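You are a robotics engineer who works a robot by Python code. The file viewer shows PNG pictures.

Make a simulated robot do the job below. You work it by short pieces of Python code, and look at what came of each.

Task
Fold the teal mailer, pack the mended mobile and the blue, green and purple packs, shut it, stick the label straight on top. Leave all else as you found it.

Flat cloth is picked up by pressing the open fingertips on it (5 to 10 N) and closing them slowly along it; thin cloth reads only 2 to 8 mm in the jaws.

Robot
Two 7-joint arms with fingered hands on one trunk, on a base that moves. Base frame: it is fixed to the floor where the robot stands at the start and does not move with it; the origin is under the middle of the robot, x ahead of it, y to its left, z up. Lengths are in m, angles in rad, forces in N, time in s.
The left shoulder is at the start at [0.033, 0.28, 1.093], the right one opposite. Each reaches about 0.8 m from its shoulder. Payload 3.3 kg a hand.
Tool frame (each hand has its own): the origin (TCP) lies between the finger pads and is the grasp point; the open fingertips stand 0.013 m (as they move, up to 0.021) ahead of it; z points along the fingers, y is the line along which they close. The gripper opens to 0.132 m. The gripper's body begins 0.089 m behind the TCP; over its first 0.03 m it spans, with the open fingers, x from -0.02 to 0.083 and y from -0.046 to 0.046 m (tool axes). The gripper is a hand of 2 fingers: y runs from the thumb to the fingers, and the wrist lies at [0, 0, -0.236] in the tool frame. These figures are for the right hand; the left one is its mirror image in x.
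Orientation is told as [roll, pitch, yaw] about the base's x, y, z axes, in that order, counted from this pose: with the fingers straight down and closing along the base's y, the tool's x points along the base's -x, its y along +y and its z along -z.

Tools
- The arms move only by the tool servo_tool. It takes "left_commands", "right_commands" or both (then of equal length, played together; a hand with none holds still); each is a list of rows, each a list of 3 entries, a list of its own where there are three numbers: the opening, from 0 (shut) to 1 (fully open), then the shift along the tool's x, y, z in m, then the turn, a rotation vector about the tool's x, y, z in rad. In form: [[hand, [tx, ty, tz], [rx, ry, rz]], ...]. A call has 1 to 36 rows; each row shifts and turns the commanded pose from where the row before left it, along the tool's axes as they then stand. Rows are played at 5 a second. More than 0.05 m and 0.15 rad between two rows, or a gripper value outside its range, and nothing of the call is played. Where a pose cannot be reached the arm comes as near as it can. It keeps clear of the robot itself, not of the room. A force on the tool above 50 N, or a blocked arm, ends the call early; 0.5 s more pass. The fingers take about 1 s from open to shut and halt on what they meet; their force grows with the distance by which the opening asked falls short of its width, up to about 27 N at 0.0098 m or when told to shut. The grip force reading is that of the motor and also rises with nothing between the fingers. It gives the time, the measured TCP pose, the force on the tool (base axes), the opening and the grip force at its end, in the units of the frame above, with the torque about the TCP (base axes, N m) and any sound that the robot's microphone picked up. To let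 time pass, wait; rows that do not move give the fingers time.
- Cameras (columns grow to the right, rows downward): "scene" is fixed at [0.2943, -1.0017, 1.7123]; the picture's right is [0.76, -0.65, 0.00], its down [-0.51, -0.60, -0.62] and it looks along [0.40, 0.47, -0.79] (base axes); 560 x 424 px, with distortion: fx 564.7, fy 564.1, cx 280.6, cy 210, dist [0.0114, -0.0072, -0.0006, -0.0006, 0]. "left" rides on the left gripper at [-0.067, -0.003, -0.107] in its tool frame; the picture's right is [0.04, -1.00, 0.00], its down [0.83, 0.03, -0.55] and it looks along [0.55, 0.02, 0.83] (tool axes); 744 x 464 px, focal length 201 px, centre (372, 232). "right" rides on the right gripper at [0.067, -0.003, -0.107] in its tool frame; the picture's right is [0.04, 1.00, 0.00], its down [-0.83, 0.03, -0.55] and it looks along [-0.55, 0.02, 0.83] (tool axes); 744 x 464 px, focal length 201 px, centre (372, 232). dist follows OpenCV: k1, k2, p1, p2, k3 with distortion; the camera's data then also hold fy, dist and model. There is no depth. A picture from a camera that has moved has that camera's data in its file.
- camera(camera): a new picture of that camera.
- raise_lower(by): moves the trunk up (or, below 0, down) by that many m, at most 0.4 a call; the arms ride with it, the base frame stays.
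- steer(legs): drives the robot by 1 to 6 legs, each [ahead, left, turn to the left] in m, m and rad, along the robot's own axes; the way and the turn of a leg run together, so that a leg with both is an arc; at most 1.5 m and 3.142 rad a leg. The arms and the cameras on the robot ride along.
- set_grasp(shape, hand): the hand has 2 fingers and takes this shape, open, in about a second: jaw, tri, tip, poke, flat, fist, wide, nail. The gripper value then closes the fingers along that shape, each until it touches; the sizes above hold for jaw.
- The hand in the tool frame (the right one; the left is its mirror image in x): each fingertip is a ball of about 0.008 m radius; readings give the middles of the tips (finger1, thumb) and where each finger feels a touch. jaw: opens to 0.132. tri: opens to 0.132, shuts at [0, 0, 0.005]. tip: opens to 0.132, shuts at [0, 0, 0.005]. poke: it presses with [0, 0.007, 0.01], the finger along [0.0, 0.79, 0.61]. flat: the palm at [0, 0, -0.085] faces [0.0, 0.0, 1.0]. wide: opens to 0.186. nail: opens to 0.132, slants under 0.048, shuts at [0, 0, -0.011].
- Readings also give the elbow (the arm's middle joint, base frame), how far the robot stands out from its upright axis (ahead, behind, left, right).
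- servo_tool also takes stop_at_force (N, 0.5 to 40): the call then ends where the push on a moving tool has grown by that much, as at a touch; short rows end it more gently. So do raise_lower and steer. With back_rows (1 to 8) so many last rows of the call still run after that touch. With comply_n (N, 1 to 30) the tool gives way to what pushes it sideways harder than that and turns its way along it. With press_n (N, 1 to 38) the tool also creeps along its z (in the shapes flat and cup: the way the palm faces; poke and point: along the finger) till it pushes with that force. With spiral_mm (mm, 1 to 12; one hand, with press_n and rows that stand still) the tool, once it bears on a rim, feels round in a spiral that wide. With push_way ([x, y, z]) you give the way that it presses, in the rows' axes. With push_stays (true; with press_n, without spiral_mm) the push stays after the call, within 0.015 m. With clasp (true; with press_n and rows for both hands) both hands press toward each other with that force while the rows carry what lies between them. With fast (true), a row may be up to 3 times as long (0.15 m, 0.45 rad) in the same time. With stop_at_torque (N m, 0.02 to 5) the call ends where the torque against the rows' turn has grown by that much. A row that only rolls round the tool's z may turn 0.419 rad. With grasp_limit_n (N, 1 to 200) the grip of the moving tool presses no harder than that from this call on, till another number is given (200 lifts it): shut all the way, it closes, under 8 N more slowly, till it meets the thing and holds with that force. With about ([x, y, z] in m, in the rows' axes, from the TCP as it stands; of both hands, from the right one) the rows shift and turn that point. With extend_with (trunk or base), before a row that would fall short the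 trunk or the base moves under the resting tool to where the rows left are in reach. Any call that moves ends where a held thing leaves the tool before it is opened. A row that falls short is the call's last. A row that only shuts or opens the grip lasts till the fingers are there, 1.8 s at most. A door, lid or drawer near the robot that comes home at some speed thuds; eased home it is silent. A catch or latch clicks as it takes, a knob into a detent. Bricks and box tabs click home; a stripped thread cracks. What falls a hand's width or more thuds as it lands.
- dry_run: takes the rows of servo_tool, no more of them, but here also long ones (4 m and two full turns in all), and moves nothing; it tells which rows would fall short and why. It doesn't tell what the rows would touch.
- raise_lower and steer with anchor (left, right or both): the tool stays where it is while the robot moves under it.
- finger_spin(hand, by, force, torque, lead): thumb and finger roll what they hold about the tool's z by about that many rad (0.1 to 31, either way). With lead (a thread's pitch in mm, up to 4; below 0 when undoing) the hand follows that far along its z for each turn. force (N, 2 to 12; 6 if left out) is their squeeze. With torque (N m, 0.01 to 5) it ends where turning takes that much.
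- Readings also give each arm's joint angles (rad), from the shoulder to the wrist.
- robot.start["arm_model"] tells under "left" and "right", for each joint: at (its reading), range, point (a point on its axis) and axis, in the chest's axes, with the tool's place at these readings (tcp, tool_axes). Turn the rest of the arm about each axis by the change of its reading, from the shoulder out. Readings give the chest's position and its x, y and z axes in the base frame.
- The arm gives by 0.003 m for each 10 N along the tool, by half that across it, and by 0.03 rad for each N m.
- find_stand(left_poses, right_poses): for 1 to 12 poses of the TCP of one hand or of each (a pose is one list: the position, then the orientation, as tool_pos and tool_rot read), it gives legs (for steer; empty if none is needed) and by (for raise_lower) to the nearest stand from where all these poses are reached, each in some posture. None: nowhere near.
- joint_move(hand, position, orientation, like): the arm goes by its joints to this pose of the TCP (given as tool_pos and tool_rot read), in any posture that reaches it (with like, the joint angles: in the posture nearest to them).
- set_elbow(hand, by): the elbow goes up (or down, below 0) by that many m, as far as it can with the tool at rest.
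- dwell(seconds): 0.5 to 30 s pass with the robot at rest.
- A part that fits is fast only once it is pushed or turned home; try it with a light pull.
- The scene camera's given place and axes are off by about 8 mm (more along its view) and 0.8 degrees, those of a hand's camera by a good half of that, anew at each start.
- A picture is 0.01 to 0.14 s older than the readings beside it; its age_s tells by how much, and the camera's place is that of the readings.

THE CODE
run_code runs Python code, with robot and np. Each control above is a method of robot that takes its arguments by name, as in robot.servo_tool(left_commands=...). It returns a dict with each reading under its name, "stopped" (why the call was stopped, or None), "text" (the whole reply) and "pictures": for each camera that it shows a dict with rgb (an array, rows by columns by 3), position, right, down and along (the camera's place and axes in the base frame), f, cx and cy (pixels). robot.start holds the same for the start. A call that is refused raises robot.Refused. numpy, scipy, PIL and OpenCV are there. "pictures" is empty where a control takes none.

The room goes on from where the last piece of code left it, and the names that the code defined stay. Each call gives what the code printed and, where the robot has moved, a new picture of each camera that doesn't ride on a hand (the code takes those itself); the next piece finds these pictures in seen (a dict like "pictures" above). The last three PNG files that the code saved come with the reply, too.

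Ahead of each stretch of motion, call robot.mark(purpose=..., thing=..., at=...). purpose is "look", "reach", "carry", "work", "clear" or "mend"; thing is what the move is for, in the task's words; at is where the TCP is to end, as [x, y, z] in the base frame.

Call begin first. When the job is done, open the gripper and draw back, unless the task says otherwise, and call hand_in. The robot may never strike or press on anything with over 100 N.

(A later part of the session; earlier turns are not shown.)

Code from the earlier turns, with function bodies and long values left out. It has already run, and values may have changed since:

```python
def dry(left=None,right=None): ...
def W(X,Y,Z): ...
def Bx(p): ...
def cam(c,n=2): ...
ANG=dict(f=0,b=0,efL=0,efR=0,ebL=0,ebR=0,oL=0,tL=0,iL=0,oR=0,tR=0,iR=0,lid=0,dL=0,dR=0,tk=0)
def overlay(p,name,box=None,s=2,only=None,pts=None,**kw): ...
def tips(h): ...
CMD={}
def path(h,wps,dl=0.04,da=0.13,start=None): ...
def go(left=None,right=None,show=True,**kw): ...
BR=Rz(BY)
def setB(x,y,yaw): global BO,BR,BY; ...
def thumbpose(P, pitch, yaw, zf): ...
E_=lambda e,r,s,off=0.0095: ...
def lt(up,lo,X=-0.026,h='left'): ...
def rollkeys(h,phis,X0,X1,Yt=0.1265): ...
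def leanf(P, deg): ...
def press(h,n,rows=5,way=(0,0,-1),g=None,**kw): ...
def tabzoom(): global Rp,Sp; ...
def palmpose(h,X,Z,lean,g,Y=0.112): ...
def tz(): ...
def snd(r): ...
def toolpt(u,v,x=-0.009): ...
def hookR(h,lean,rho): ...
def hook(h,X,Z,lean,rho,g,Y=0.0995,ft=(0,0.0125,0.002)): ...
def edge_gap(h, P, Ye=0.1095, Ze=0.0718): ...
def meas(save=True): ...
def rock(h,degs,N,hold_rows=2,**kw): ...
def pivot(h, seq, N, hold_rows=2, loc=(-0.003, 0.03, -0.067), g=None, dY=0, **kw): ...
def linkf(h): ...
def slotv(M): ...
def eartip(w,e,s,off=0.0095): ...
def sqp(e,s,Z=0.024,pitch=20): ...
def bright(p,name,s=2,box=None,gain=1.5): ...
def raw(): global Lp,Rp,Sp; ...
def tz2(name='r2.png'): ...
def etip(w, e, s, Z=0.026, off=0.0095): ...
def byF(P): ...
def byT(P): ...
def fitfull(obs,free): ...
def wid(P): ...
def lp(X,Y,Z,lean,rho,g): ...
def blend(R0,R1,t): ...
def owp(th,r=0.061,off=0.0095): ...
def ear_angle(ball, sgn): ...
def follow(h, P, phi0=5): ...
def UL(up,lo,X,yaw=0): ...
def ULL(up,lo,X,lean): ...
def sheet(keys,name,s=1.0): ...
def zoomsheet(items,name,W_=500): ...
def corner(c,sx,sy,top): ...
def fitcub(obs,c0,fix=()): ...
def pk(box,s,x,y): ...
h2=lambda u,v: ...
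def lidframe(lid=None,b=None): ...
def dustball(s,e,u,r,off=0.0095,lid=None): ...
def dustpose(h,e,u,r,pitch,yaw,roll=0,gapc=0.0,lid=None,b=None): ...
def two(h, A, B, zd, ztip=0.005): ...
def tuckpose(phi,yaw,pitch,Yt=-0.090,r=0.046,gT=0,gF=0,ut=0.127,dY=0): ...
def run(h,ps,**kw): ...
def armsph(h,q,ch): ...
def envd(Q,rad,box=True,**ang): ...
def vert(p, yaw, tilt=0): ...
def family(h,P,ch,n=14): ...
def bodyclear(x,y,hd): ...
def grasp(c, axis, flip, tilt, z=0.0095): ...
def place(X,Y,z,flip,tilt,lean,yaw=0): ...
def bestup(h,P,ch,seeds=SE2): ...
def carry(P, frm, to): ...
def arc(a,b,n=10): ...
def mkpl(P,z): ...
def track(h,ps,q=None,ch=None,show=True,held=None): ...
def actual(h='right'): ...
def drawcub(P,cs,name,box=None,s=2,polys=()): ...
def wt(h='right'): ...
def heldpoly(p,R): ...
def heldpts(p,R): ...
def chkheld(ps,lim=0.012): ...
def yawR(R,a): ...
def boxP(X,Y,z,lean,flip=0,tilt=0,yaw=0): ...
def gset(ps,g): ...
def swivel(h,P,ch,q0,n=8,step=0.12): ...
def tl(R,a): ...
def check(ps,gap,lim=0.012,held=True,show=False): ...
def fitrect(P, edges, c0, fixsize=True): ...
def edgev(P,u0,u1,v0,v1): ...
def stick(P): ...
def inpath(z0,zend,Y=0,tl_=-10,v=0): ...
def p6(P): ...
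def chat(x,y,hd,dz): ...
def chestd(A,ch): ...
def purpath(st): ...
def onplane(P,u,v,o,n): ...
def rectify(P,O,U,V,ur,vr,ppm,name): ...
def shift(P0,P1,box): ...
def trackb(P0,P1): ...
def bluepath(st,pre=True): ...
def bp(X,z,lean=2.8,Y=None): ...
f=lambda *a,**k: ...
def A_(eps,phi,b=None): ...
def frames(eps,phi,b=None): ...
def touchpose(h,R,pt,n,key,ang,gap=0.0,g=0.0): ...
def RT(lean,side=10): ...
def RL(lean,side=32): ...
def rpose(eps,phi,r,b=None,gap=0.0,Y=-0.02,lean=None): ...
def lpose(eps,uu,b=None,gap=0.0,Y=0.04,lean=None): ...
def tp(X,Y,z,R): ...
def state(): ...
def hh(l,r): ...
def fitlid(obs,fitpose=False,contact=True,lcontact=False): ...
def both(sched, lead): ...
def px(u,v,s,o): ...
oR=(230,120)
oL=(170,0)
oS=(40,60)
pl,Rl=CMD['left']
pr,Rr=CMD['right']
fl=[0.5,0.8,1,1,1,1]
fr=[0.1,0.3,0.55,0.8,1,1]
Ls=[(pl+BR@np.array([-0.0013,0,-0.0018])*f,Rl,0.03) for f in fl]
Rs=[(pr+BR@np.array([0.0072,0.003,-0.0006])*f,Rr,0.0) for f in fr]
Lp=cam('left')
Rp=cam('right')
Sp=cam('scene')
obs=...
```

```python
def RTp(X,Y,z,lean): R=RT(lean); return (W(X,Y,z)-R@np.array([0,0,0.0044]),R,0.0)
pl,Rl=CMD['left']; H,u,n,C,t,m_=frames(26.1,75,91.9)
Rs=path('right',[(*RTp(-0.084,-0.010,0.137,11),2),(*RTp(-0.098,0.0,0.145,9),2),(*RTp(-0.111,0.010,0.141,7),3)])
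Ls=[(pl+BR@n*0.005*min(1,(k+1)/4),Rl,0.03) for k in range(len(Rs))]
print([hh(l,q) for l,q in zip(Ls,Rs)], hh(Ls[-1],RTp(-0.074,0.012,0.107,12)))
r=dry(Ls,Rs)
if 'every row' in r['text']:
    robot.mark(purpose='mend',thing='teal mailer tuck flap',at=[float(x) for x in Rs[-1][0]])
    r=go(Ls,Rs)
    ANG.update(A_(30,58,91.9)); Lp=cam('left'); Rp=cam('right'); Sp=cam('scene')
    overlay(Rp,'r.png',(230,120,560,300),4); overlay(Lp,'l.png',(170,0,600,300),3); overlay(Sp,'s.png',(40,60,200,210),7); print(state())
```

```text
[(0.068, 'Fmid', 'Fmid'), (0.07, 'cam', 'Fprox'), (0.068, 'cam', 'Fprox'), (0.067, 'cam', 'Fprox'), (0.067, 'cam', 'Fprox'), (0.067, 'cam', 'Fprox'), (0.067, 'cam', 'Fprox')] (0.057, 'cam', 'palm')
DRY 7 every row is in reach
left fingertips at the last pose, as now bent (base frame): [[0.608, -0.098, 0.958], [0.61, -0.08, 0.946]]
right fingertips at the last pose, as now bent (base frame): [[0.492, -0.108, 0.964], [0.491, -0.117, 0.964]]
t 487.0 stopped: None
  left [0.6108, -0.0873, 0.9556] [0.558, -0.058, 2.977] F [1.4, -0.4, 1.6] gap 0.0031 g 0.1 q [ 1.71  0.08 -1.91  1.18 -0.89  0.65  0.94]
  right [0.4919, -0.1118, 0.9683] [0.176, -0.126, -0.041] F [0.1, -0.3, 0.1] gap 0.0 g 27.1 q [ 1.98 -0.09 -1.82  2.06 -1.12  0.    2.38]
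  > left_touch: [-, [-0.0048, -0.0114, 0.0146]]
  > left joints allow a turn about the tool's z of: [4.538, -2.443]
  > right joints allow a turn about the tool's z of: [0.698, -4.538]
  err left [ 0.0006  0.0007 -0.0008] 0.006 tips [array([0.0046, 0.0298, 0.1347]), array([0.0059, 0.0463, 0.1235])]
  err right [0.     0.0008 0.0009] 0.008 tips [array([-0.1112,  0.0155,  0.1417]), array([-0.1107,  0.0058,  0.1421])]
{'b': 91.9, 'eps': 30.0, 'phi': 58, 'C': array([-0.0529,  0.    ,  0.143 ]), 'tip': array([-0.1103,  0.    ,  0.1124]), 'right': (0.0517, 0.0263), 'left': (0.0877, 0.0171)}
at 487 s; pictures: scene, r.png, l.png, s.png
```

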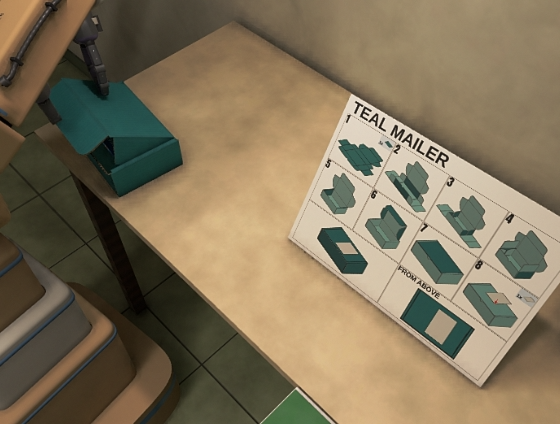

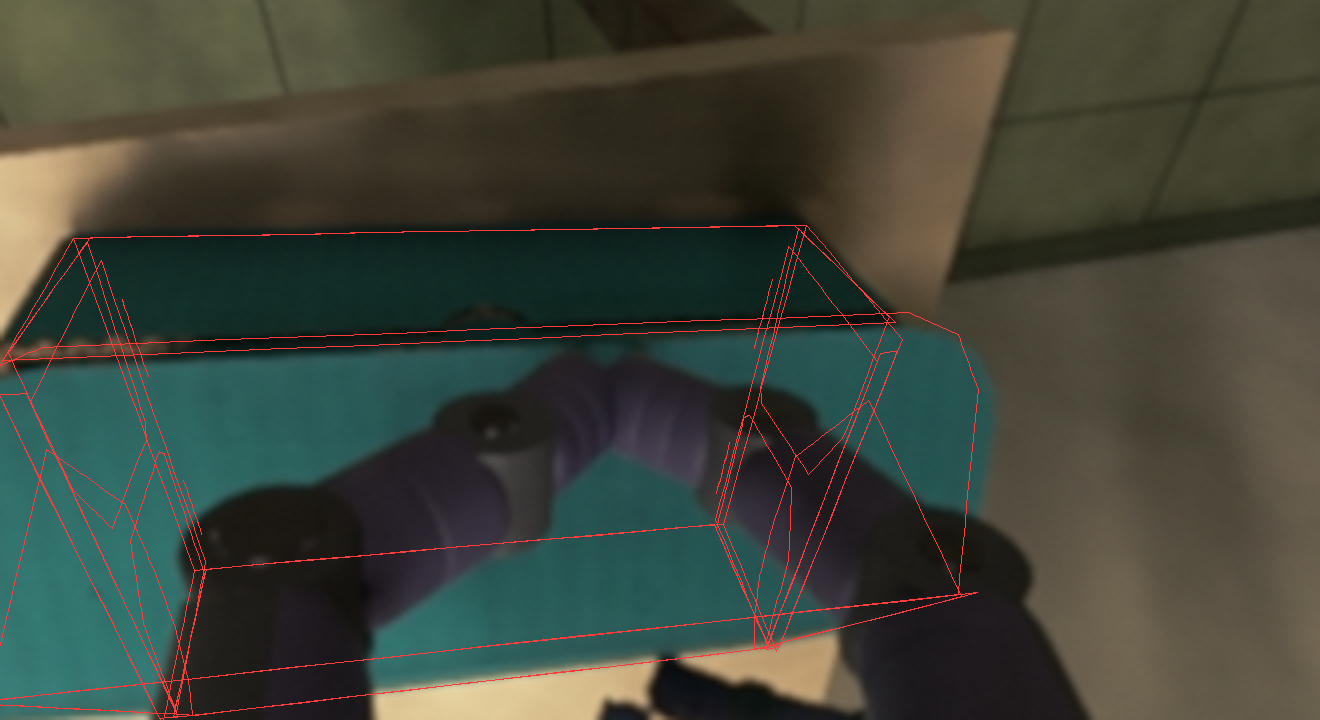

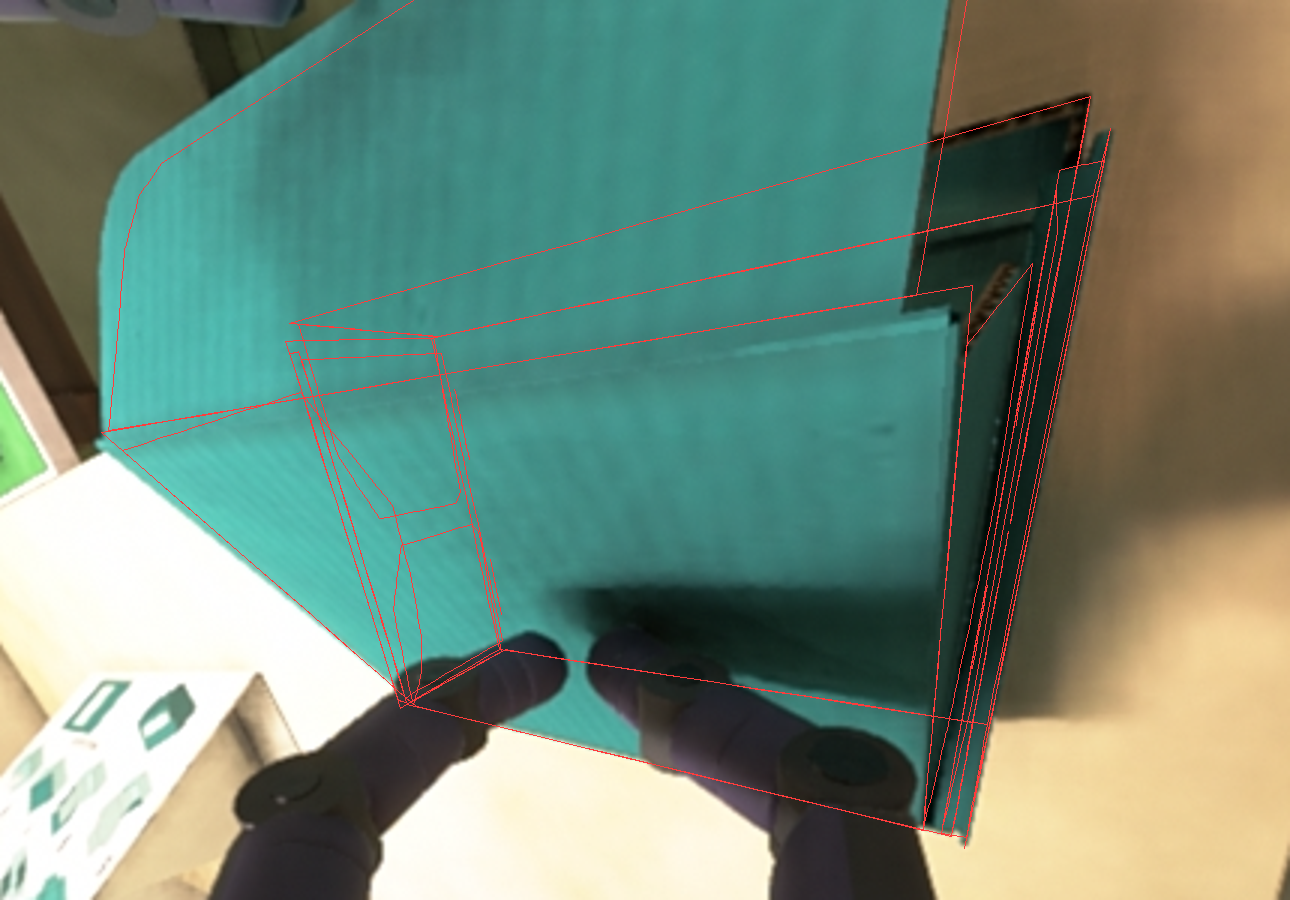

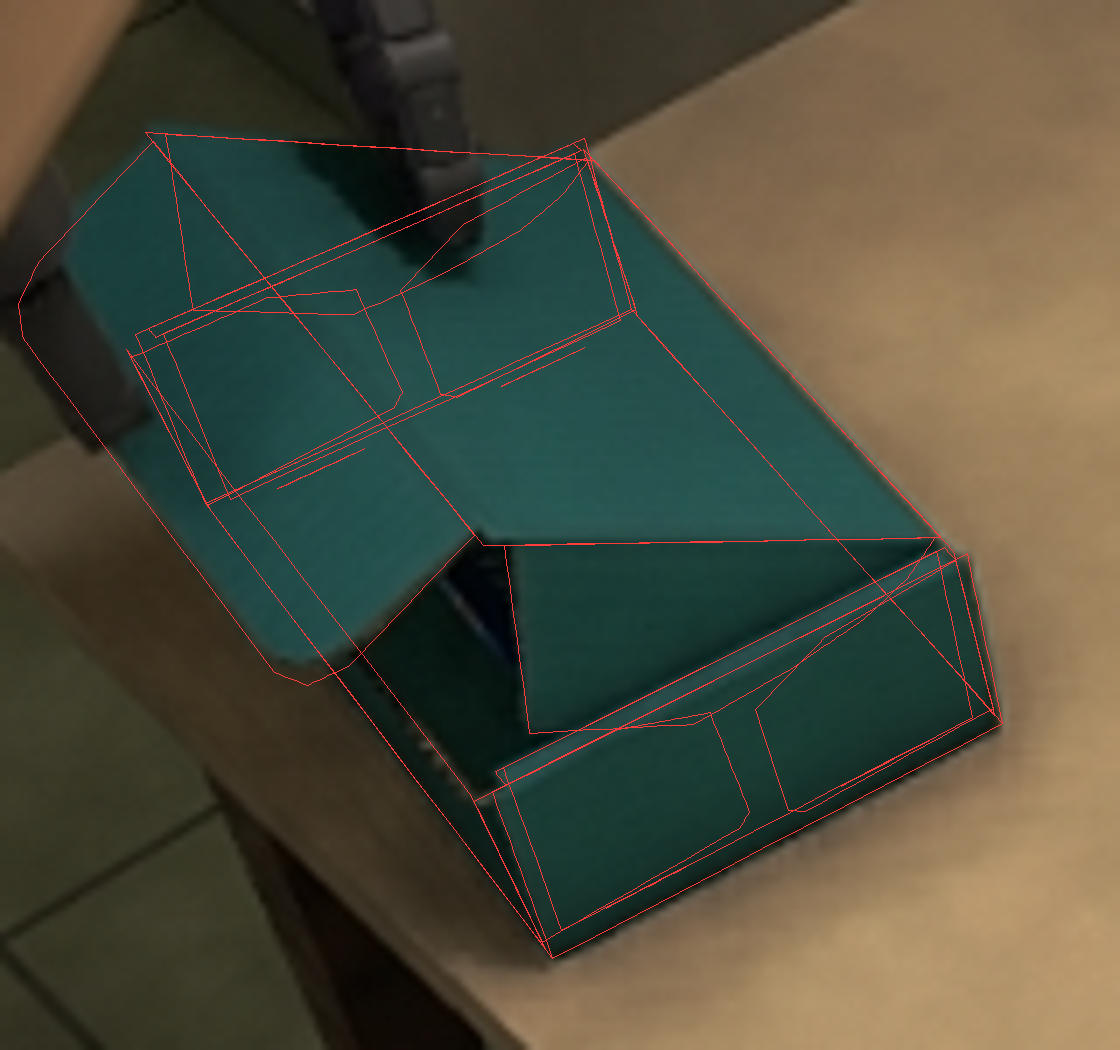

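```python
ANG.update(A_(31,54,91))
Rs=[]
for ph,r_,lean,cx in [(52,0.054,7,0),(58,0.0535,7.5,0),(65,0.0525,8,0.0003),(72,0.051,8.7,0.0008),(79,0.049,9.4,0.0013),(85,0.047,10,0.0018),(91,0.045,10.7,0.0022),(96,0.0432,11.4,0.0026),(99.5,0.042,11.8,0.003),(101,0.0415,12,0.003)]:
    H,u,n,C,t,m_=frames(31,ph,91); q=C+r_*t+0.0112*m_; Rs.append(RTp(q[0]+cx,0.012,q[2],lean))
pl,Rl=CMD['left']; Ls=[(pl-BR@n*0.002*min(1,max(0,(k-2)/5)),Rl,0.03) for k in range(len(Rs))]
print([Bx(q[0]).round(4) for q in Rs])
robot.mark(purpose='work',thing='teal mailer tuck flap',at=[float(x) for x in Rs[-1][0]])
r=go(Ls,Rs,stop_at_force=14)
ANG.update(A_(31,101,91)); Lp=cam('left'); Rp=cam('right'); Sp=cam('scene')
overlay(Rp,'r.png',(200,120,560,320),4); overlay(Lp,'l.png',(170,0,600,300),3); overlay(Sp,'s.png',(40,60,200,210),7); print(state())
```

```text
[array([-0.1055,  0.0112,  0.1406]), array([-0.1038,  0.0112,  0.1352]), array([-0.1006,  0.0112,  0.1294]), array([-0.0962,  0.0112,  0.1244]), array([-0.091 ,  0.0112,  0.1205]), array([-0.0862,  0.0112,  0.118 ]), array([-0.0813,  0.0112,  0.1161]), array([-0.0772,  0.0112,  0.115 ]), array([-0.0742,  0.0112,  0.1144]), array([-0.0732,  0.0112,  0.1142])]
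t 489.7 stopped: None
  left [0.6092, -0.0868, 0.9562] [0.558, -0.058, 2.979] F [2.0, 0.3, 1.7] gap 0.0043 g 0.1 q [ 1.7   0.09 -1.9   1.2  -0.89  0.64  0.95]
  right [0.5282, -0.1117, 0.9368] [0.174, -0.206, -0.039] F [-4.5, -0.9, 0.6] gap 0.0 g 26.7 q [ 1.91 -0.1  -1.92  1.97 -1.1  -0.12  2.28]
  > left_touch: [-, [-0.0044, -0.0116, 0.0139]]
  > left joints allow a turn about the tool's z of: [4.538, -2.443]
  > right joints allow a turn about the tool's z of: [0.698, -2.967]
  err left [0.0001 0.0011 0.0015] 0.005 tips [array([0.003 , 0.0302, 0.1353]), array([0.0044, 0.0474, 0.1252])]
  err right [-0.0021  0.0007  0.0005] 0.012 tips [array([-0.0746,  0.0174,  0.1102]), array([-0.0741,  0.0077,  0.1107])]
{'b': 91, 'eps': 31, 'phi': 101, 'C': array([-0.0505,  0.    ,  0.1452]), 'tip': array([-0.0728,  0.    ,  0.0841]), 'right': (0.0408, 0.0105), 'left': (0.0908, 0.0151)}
at 490 s; pictures: scene, r.png, l.png, s.png
```

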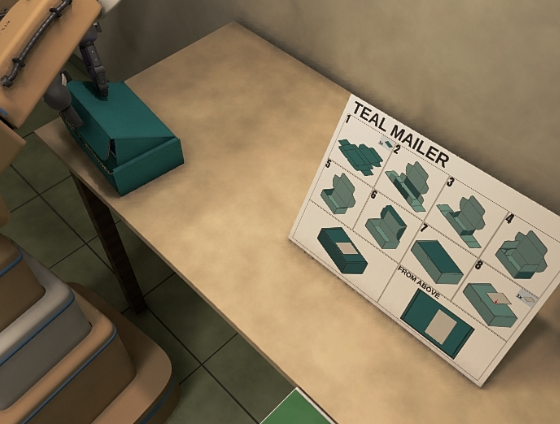

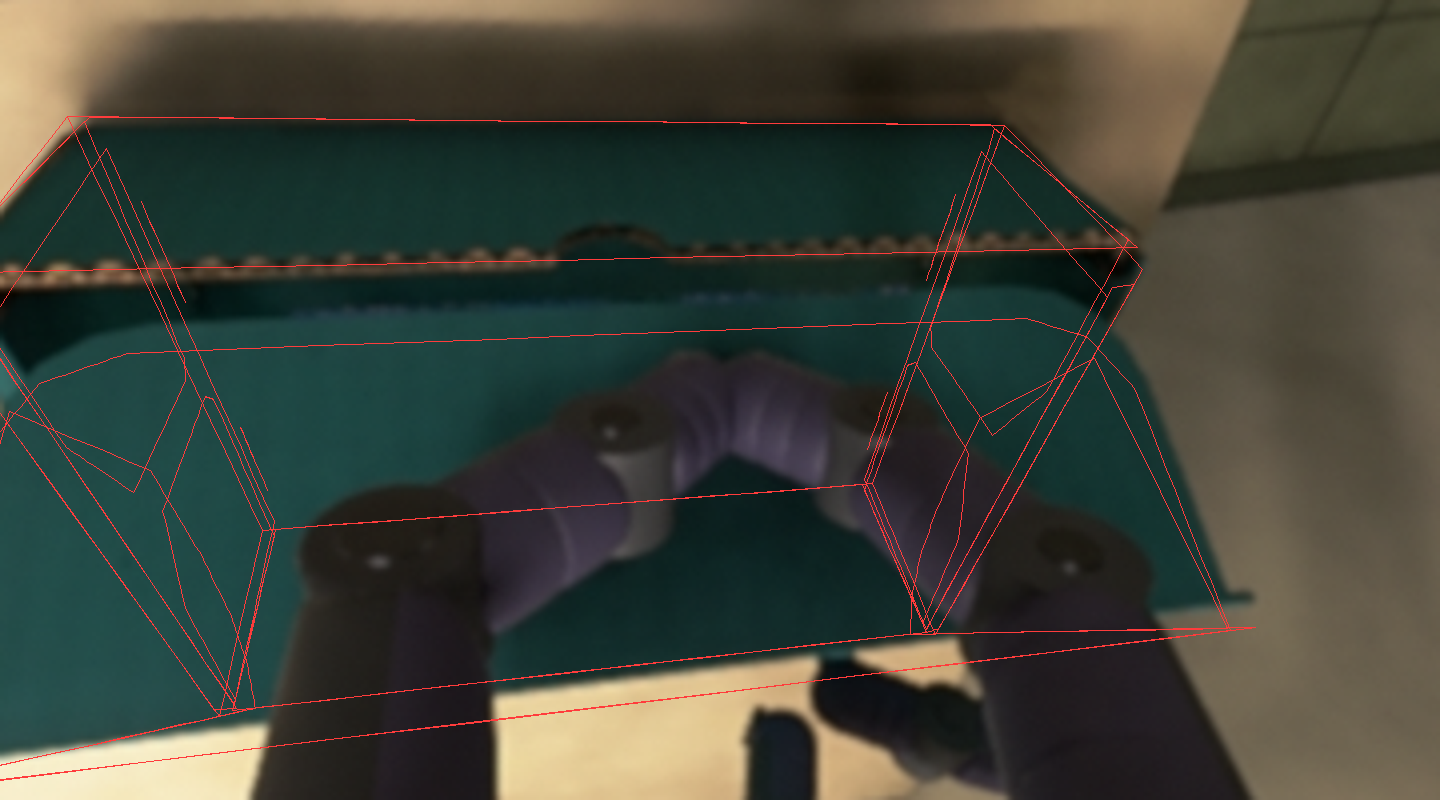

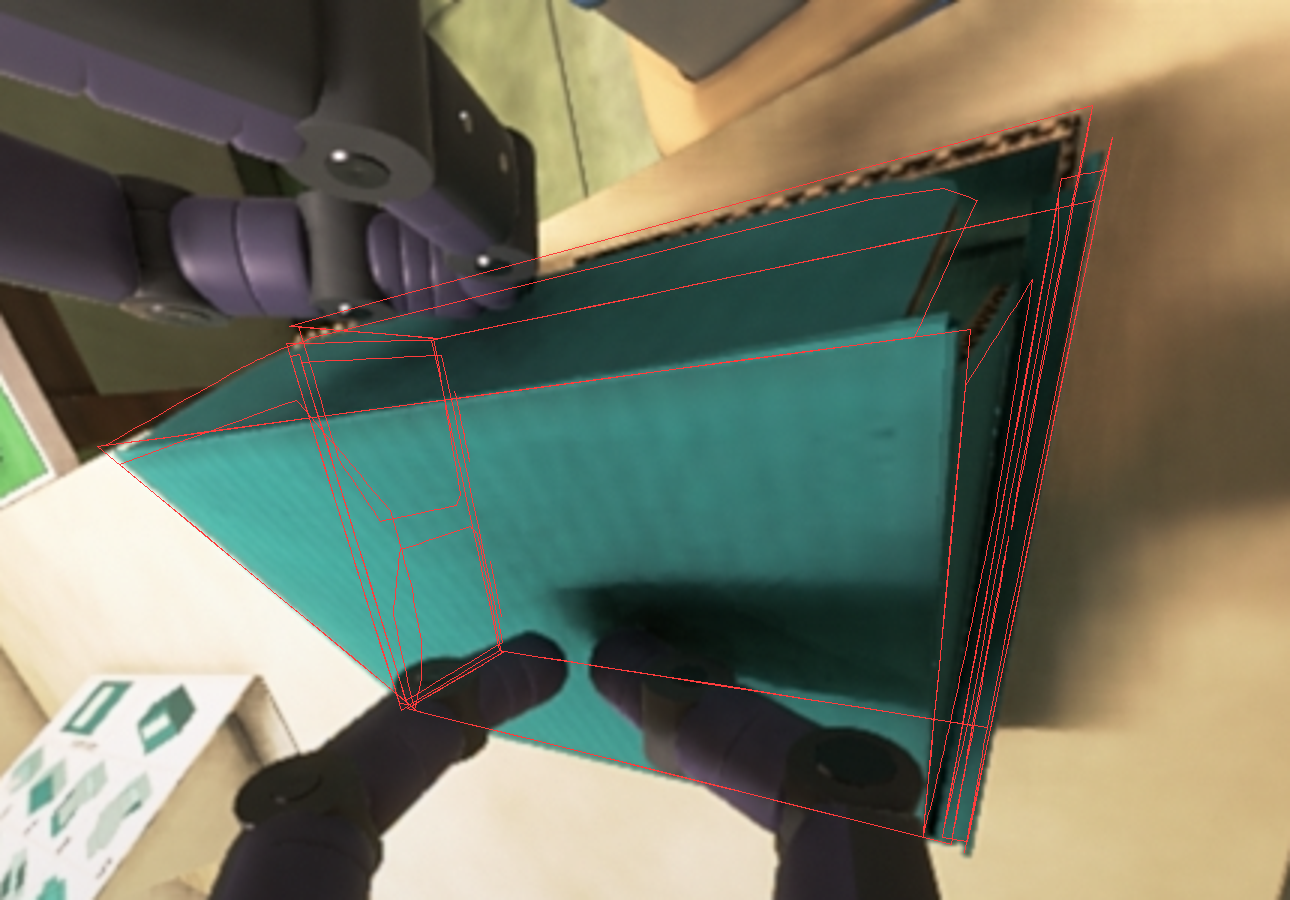

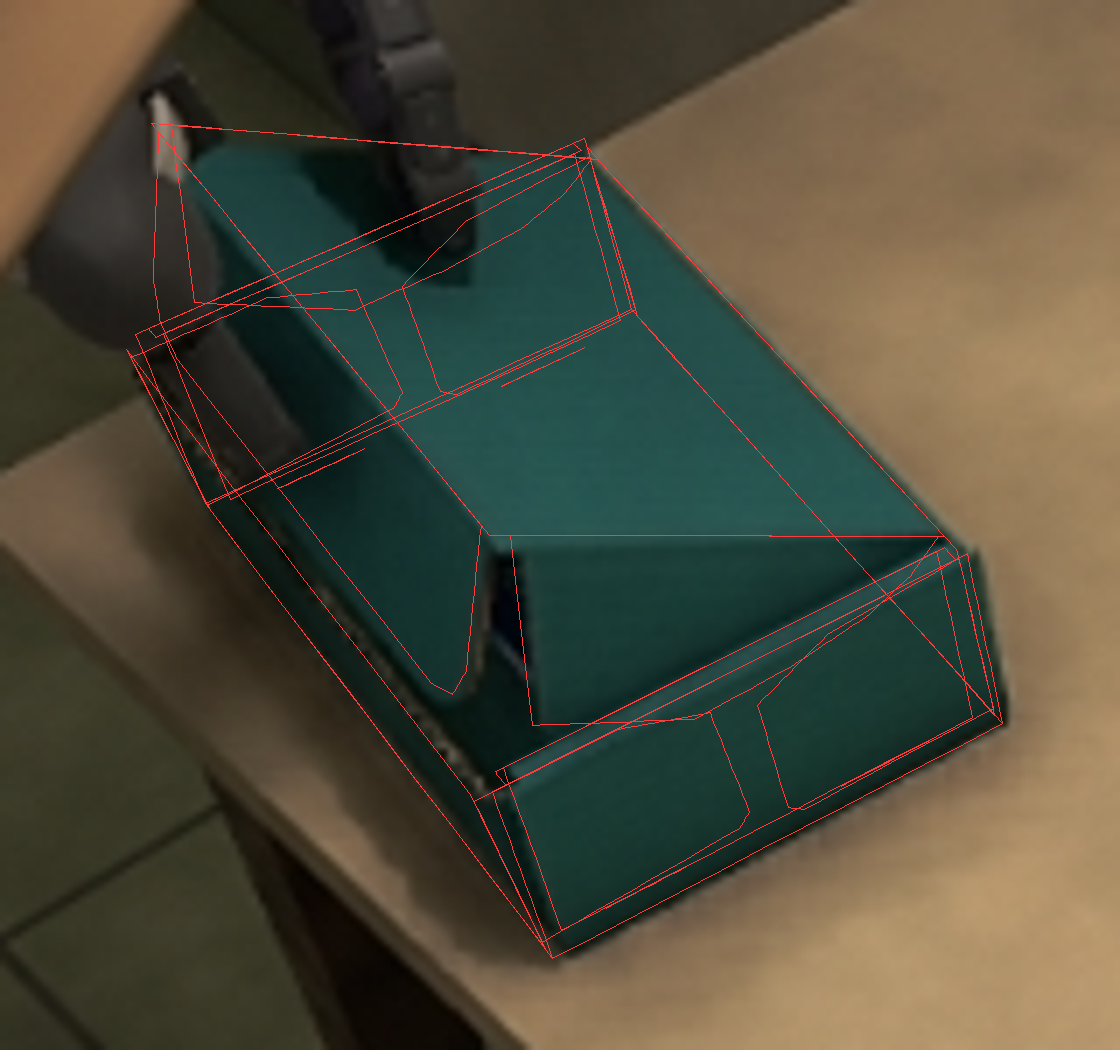

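```python
oR2=(200,120)
obs=[(Rp,'f',(0,1),*px(110,124,4,oR2)),(Rp,'f',(0,1),*px(980,124,4,oR2)),(Rp,'f',(2,3),*px(100,275,4,oR2)),(Rp,'f',(2,3),*px(1080,241,4,oR2)),
(Rp,'tk',(3,4),*px(220,321,4,oR2)),(Rp,'tk',(3,4),*px(980,288,4,oR2)),(Rp,'lid',(2,3),*px(100,742,4,oR2)),(Rp,'lid',2,*px(1252,597,4,oR2)),
(Lp,'lid',3,*px(118,455,3,oL)),(Lp,'lid',(2,3),*px(930,322,3,oL)),(Lp,'f',2,*px(1075,122,3,oL)),(Lp,'f',(2,3),*px(720,215,3,oL)),(Lp,'oL',2,*px(968,853,3,oL)),(Lp,'tk',(3,4),*px(880,186,3,oL)),
(Sp,'oR',0,*px(566,960,7,oS)),(Sp,'oR',1,*px(1008,722,7,oS)),(Sp,'lid',3,*px(497,549,7,oS)),(Sp,'lid',0,*px(948,540,7,oS)),(Sp,'tk',(3,4),*px(440,688,7,oS))]
fitlid(obs,fitpose=True); print(tips('right'),tips('left'))
overlay(Rp,'r.png',(200,120,560,320),4); bright(Lp,'l.png',6,(370,20,560,150)); bright(Sp,'s.png',12,(50,100,140,205))
```

```text
[ 0.6044 -0.1282 -0.0371 90.1125 28.6944 97.3214] res [-1.  -0.4  1.7  2.1 -1.8 -2.  -1.1 -4.5  0.7 -0.2 -2.2 -0.2  0.9 -3.2 -0.2 -1.2  0.1  0.4 -0.1 -0.4  0.5 -0.4  0.6  0.3  1.2 -1.4  1.4 -0.3]
{'b': 90.1, 'eps': 28.7, 'phi': 97.3, 'C': array([-0.0523,  0.    ,  0.1401]), 'tip': array([-0.076 ,  0.    ,  0.0796]), 'right': (0.0362, 0.0111), 'left': (0.0921, 0.0177)}
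[array([-0.0761,  0.0192,  0.1102]), array([-0.0756,  0.0095,  0.1107])] [array([0.0017, 0.0311, 0.1353]), array([0.0034, 0.0483, 0.1252])]
at 490 s; pictures: r.png, l.png, s.png
```

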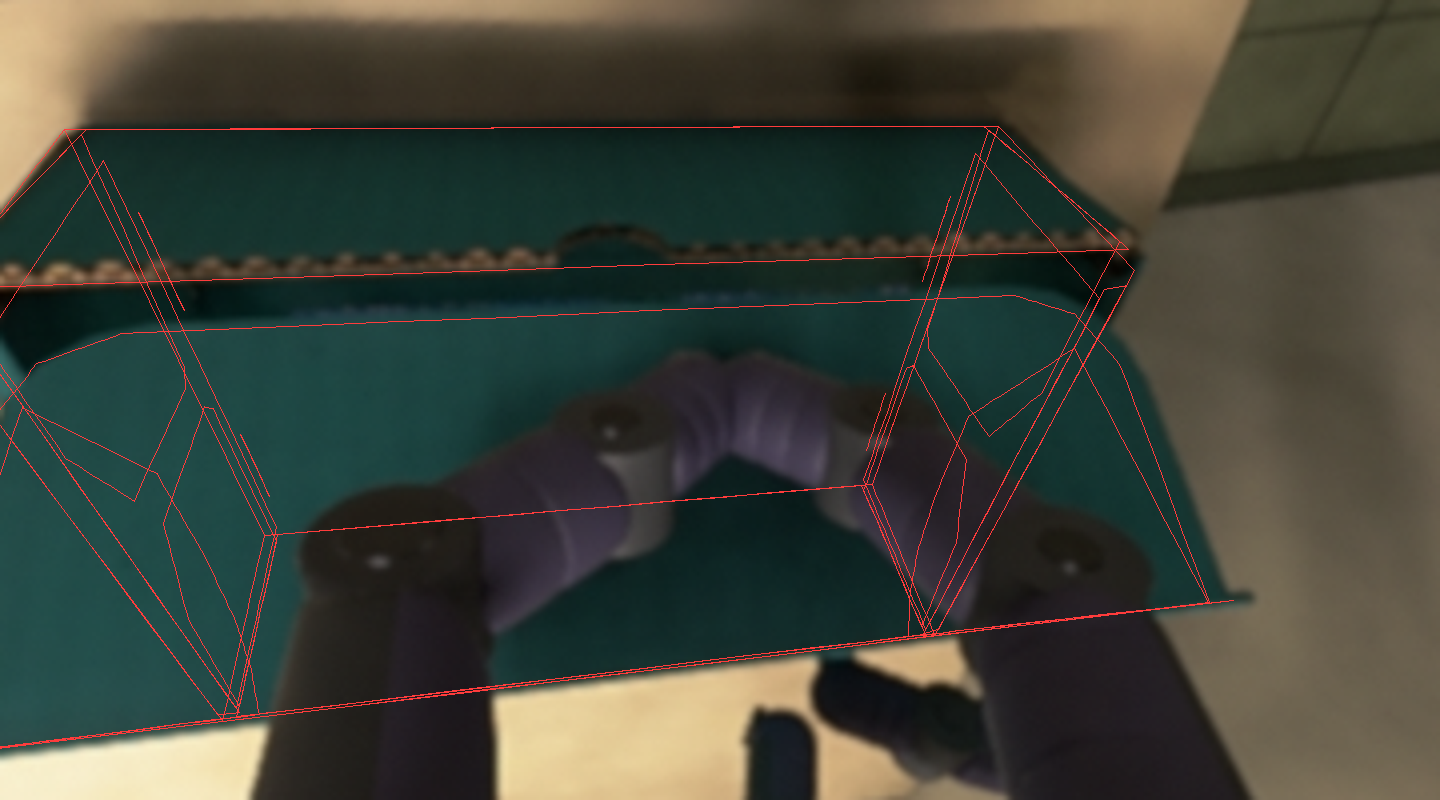

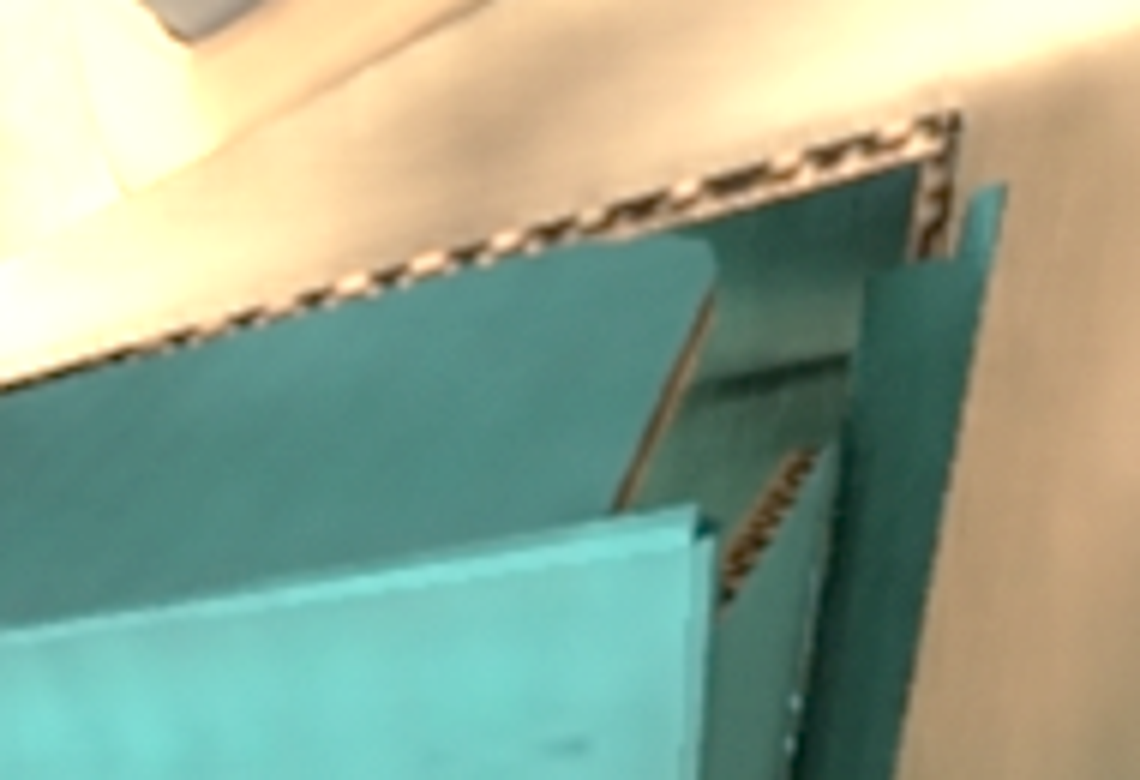

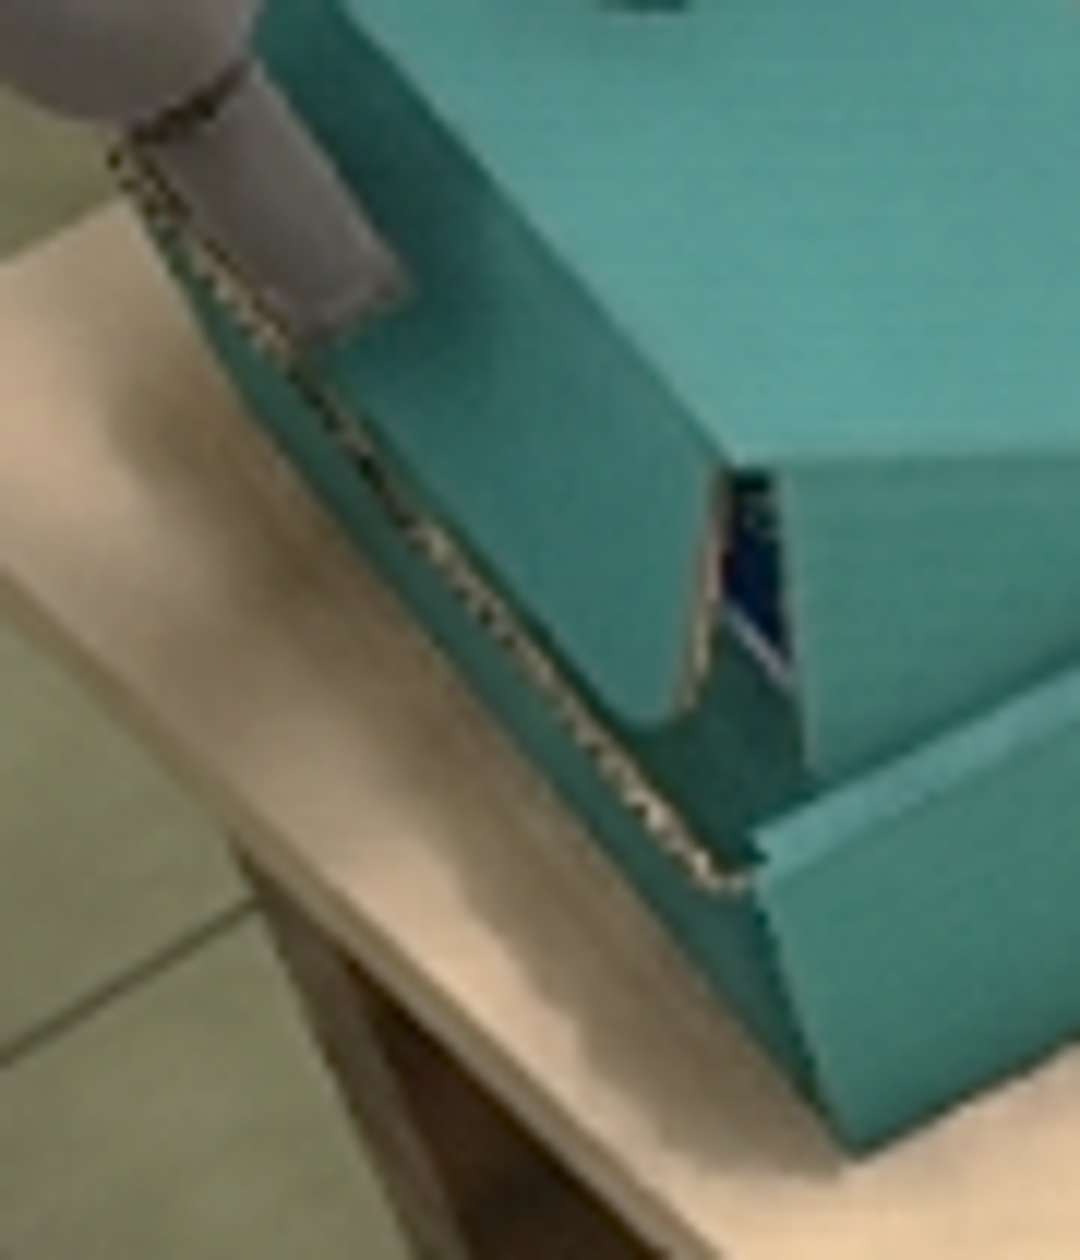

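```python
sch=[(28.3,98.3,90.1,0.0357,12,0.0888),(27.6,99.6,90.1,0.035,12,0.0887),(26.5,100.8,90.1,0.034,12,0.0885),(25,101.5,90.1,0.033,12,0.0883),(23.3,101.5,90.1,0.0318,12,0.088),(21.5,100.5,90.1,0.0305,12,0.0877),(19.7,99,90.1,0.0292,12,0.0874),(18.3,97.8,90.1,0.028,12,0.0872)]
H,u,n,C,t,m_=frames(28.7,97.3,90.1); print((tips('left')[1]-H)@u,(tips('left')[1]-H)@n)
Ls,Rs=both(sch,[0.0006,0.001,0.001,0.001,0.001,0.001,0.001,0.001])
print(Bx(CMD['left'][0]).round(4),Bx(CMD['right'][0]).round(4))
for l,q in zip(Ls,Rs): print(Bx(l[0]).round(4),Bx(q[0]).round(4),hh(l,q))
robot.mark(purpose='work',thing='teal mailer lid and tuck flap',at=[float(x) for x in Rs[-1][0]])
r=go(Ls,Rs,stop_at_force=9)
ANG.update(A_(18.3,97.8,90.1)); Lp=cam('left'); Rp=cam('right'); Sp=cam('scene')
overlay(Rp,'r.png',(200,120,560,320),4); overlay(Lp,'l.png',(170,0,600,300),3); overlay(Sp,'s.png',(40,60,200,210),7); print(state())
```

```text
0.08896401317703649 0.013655076335915008
[0.0032 0.0405 0.1326] [-0.0747  0.013   0.1142]
[0.0027 0.0405 0.1315] [-0.0742  0.013   0.1133] (0.055, 'cam', 'palm')
[0.0019 0.0405 0.1302] [-0.0738  0.013   0.1116] (0.055, 'cam', 'palm')
[0.0011 0.0405 0.1287] [-0.0736  0.013   0.1093] (0.054, 'cam', 'palm')
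[-0.      0.0405  0.1267] [-0.0738  0.013   0.1061] (0.054, 'cam', 'palm')
[-0.0011  0.0405  0.1243] [-0.0744  0.013   0.1028] (0.054, 'cam', 'palm')
[-0.0023  0.0405  0.1218] [-0.0755  0.013   0.0996] (0.054, 'cam', 'palm')
[-0.0033  0.0405  0.1193] [-0.0767  0.013   0.0965] (0.054, 'cam', 'palm')
[-0.0041  0.0405  0.1173] [-0.0776  0.013   0.0943] (0.054, 'cam', 'palm')
t 491.8 stopped: None
  left [0.5995, -0.0871, 0.9409] [0.558, -0.058, 2.977] F [2.5, 1.0, 2.2] gap 0.0044 g 0.0 q [ 1.67  0.11 -1.9   1.24 -0.88  0.58  0.95]
  right [0.5249, -0.1125, 0.9169] [0.172, -0.204, -0.029] F [-1.2, 0.4, -0.2] gap 0.0 g 26.6 q [ 1.86 -0.12 -1.96  1.96 -1.09 -0.17  2.26]
  > left_touch: [-, [-0.0052, -0.0125, 0.0143]]
  > left joints allow a turn about the tool's z of: [4.538, -2.443]
  > right joints allow a turn about the tool's z of: [0.873, -2.443]
  err left [-0.0023  0.0005  0.0015] 0.006 tips [array([-0.008 ,  0.0305,  0.12  ]), array([-0.0062,  0.0474,  0.1087])]
  err right [-0.0025 -0.0002  0.0005] 0.012 tips [array([-0.0794,  0.0182,  0.0903]), array([-0.0789,  0.0085,  0.0908])]
{'b': 90.1, 'eps': 18.3, 'phi': 97.8, 'C': array([-0.0628,  0.    ,  0.116 ]), 'tip': array([-0.0746,  0.    ,  0.0521]), 'right': (0.028, 0.0114), 'left': (0.0916, 0.0159)}
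at 492 s; pictures: scene, r.png, l.png, s.png
```

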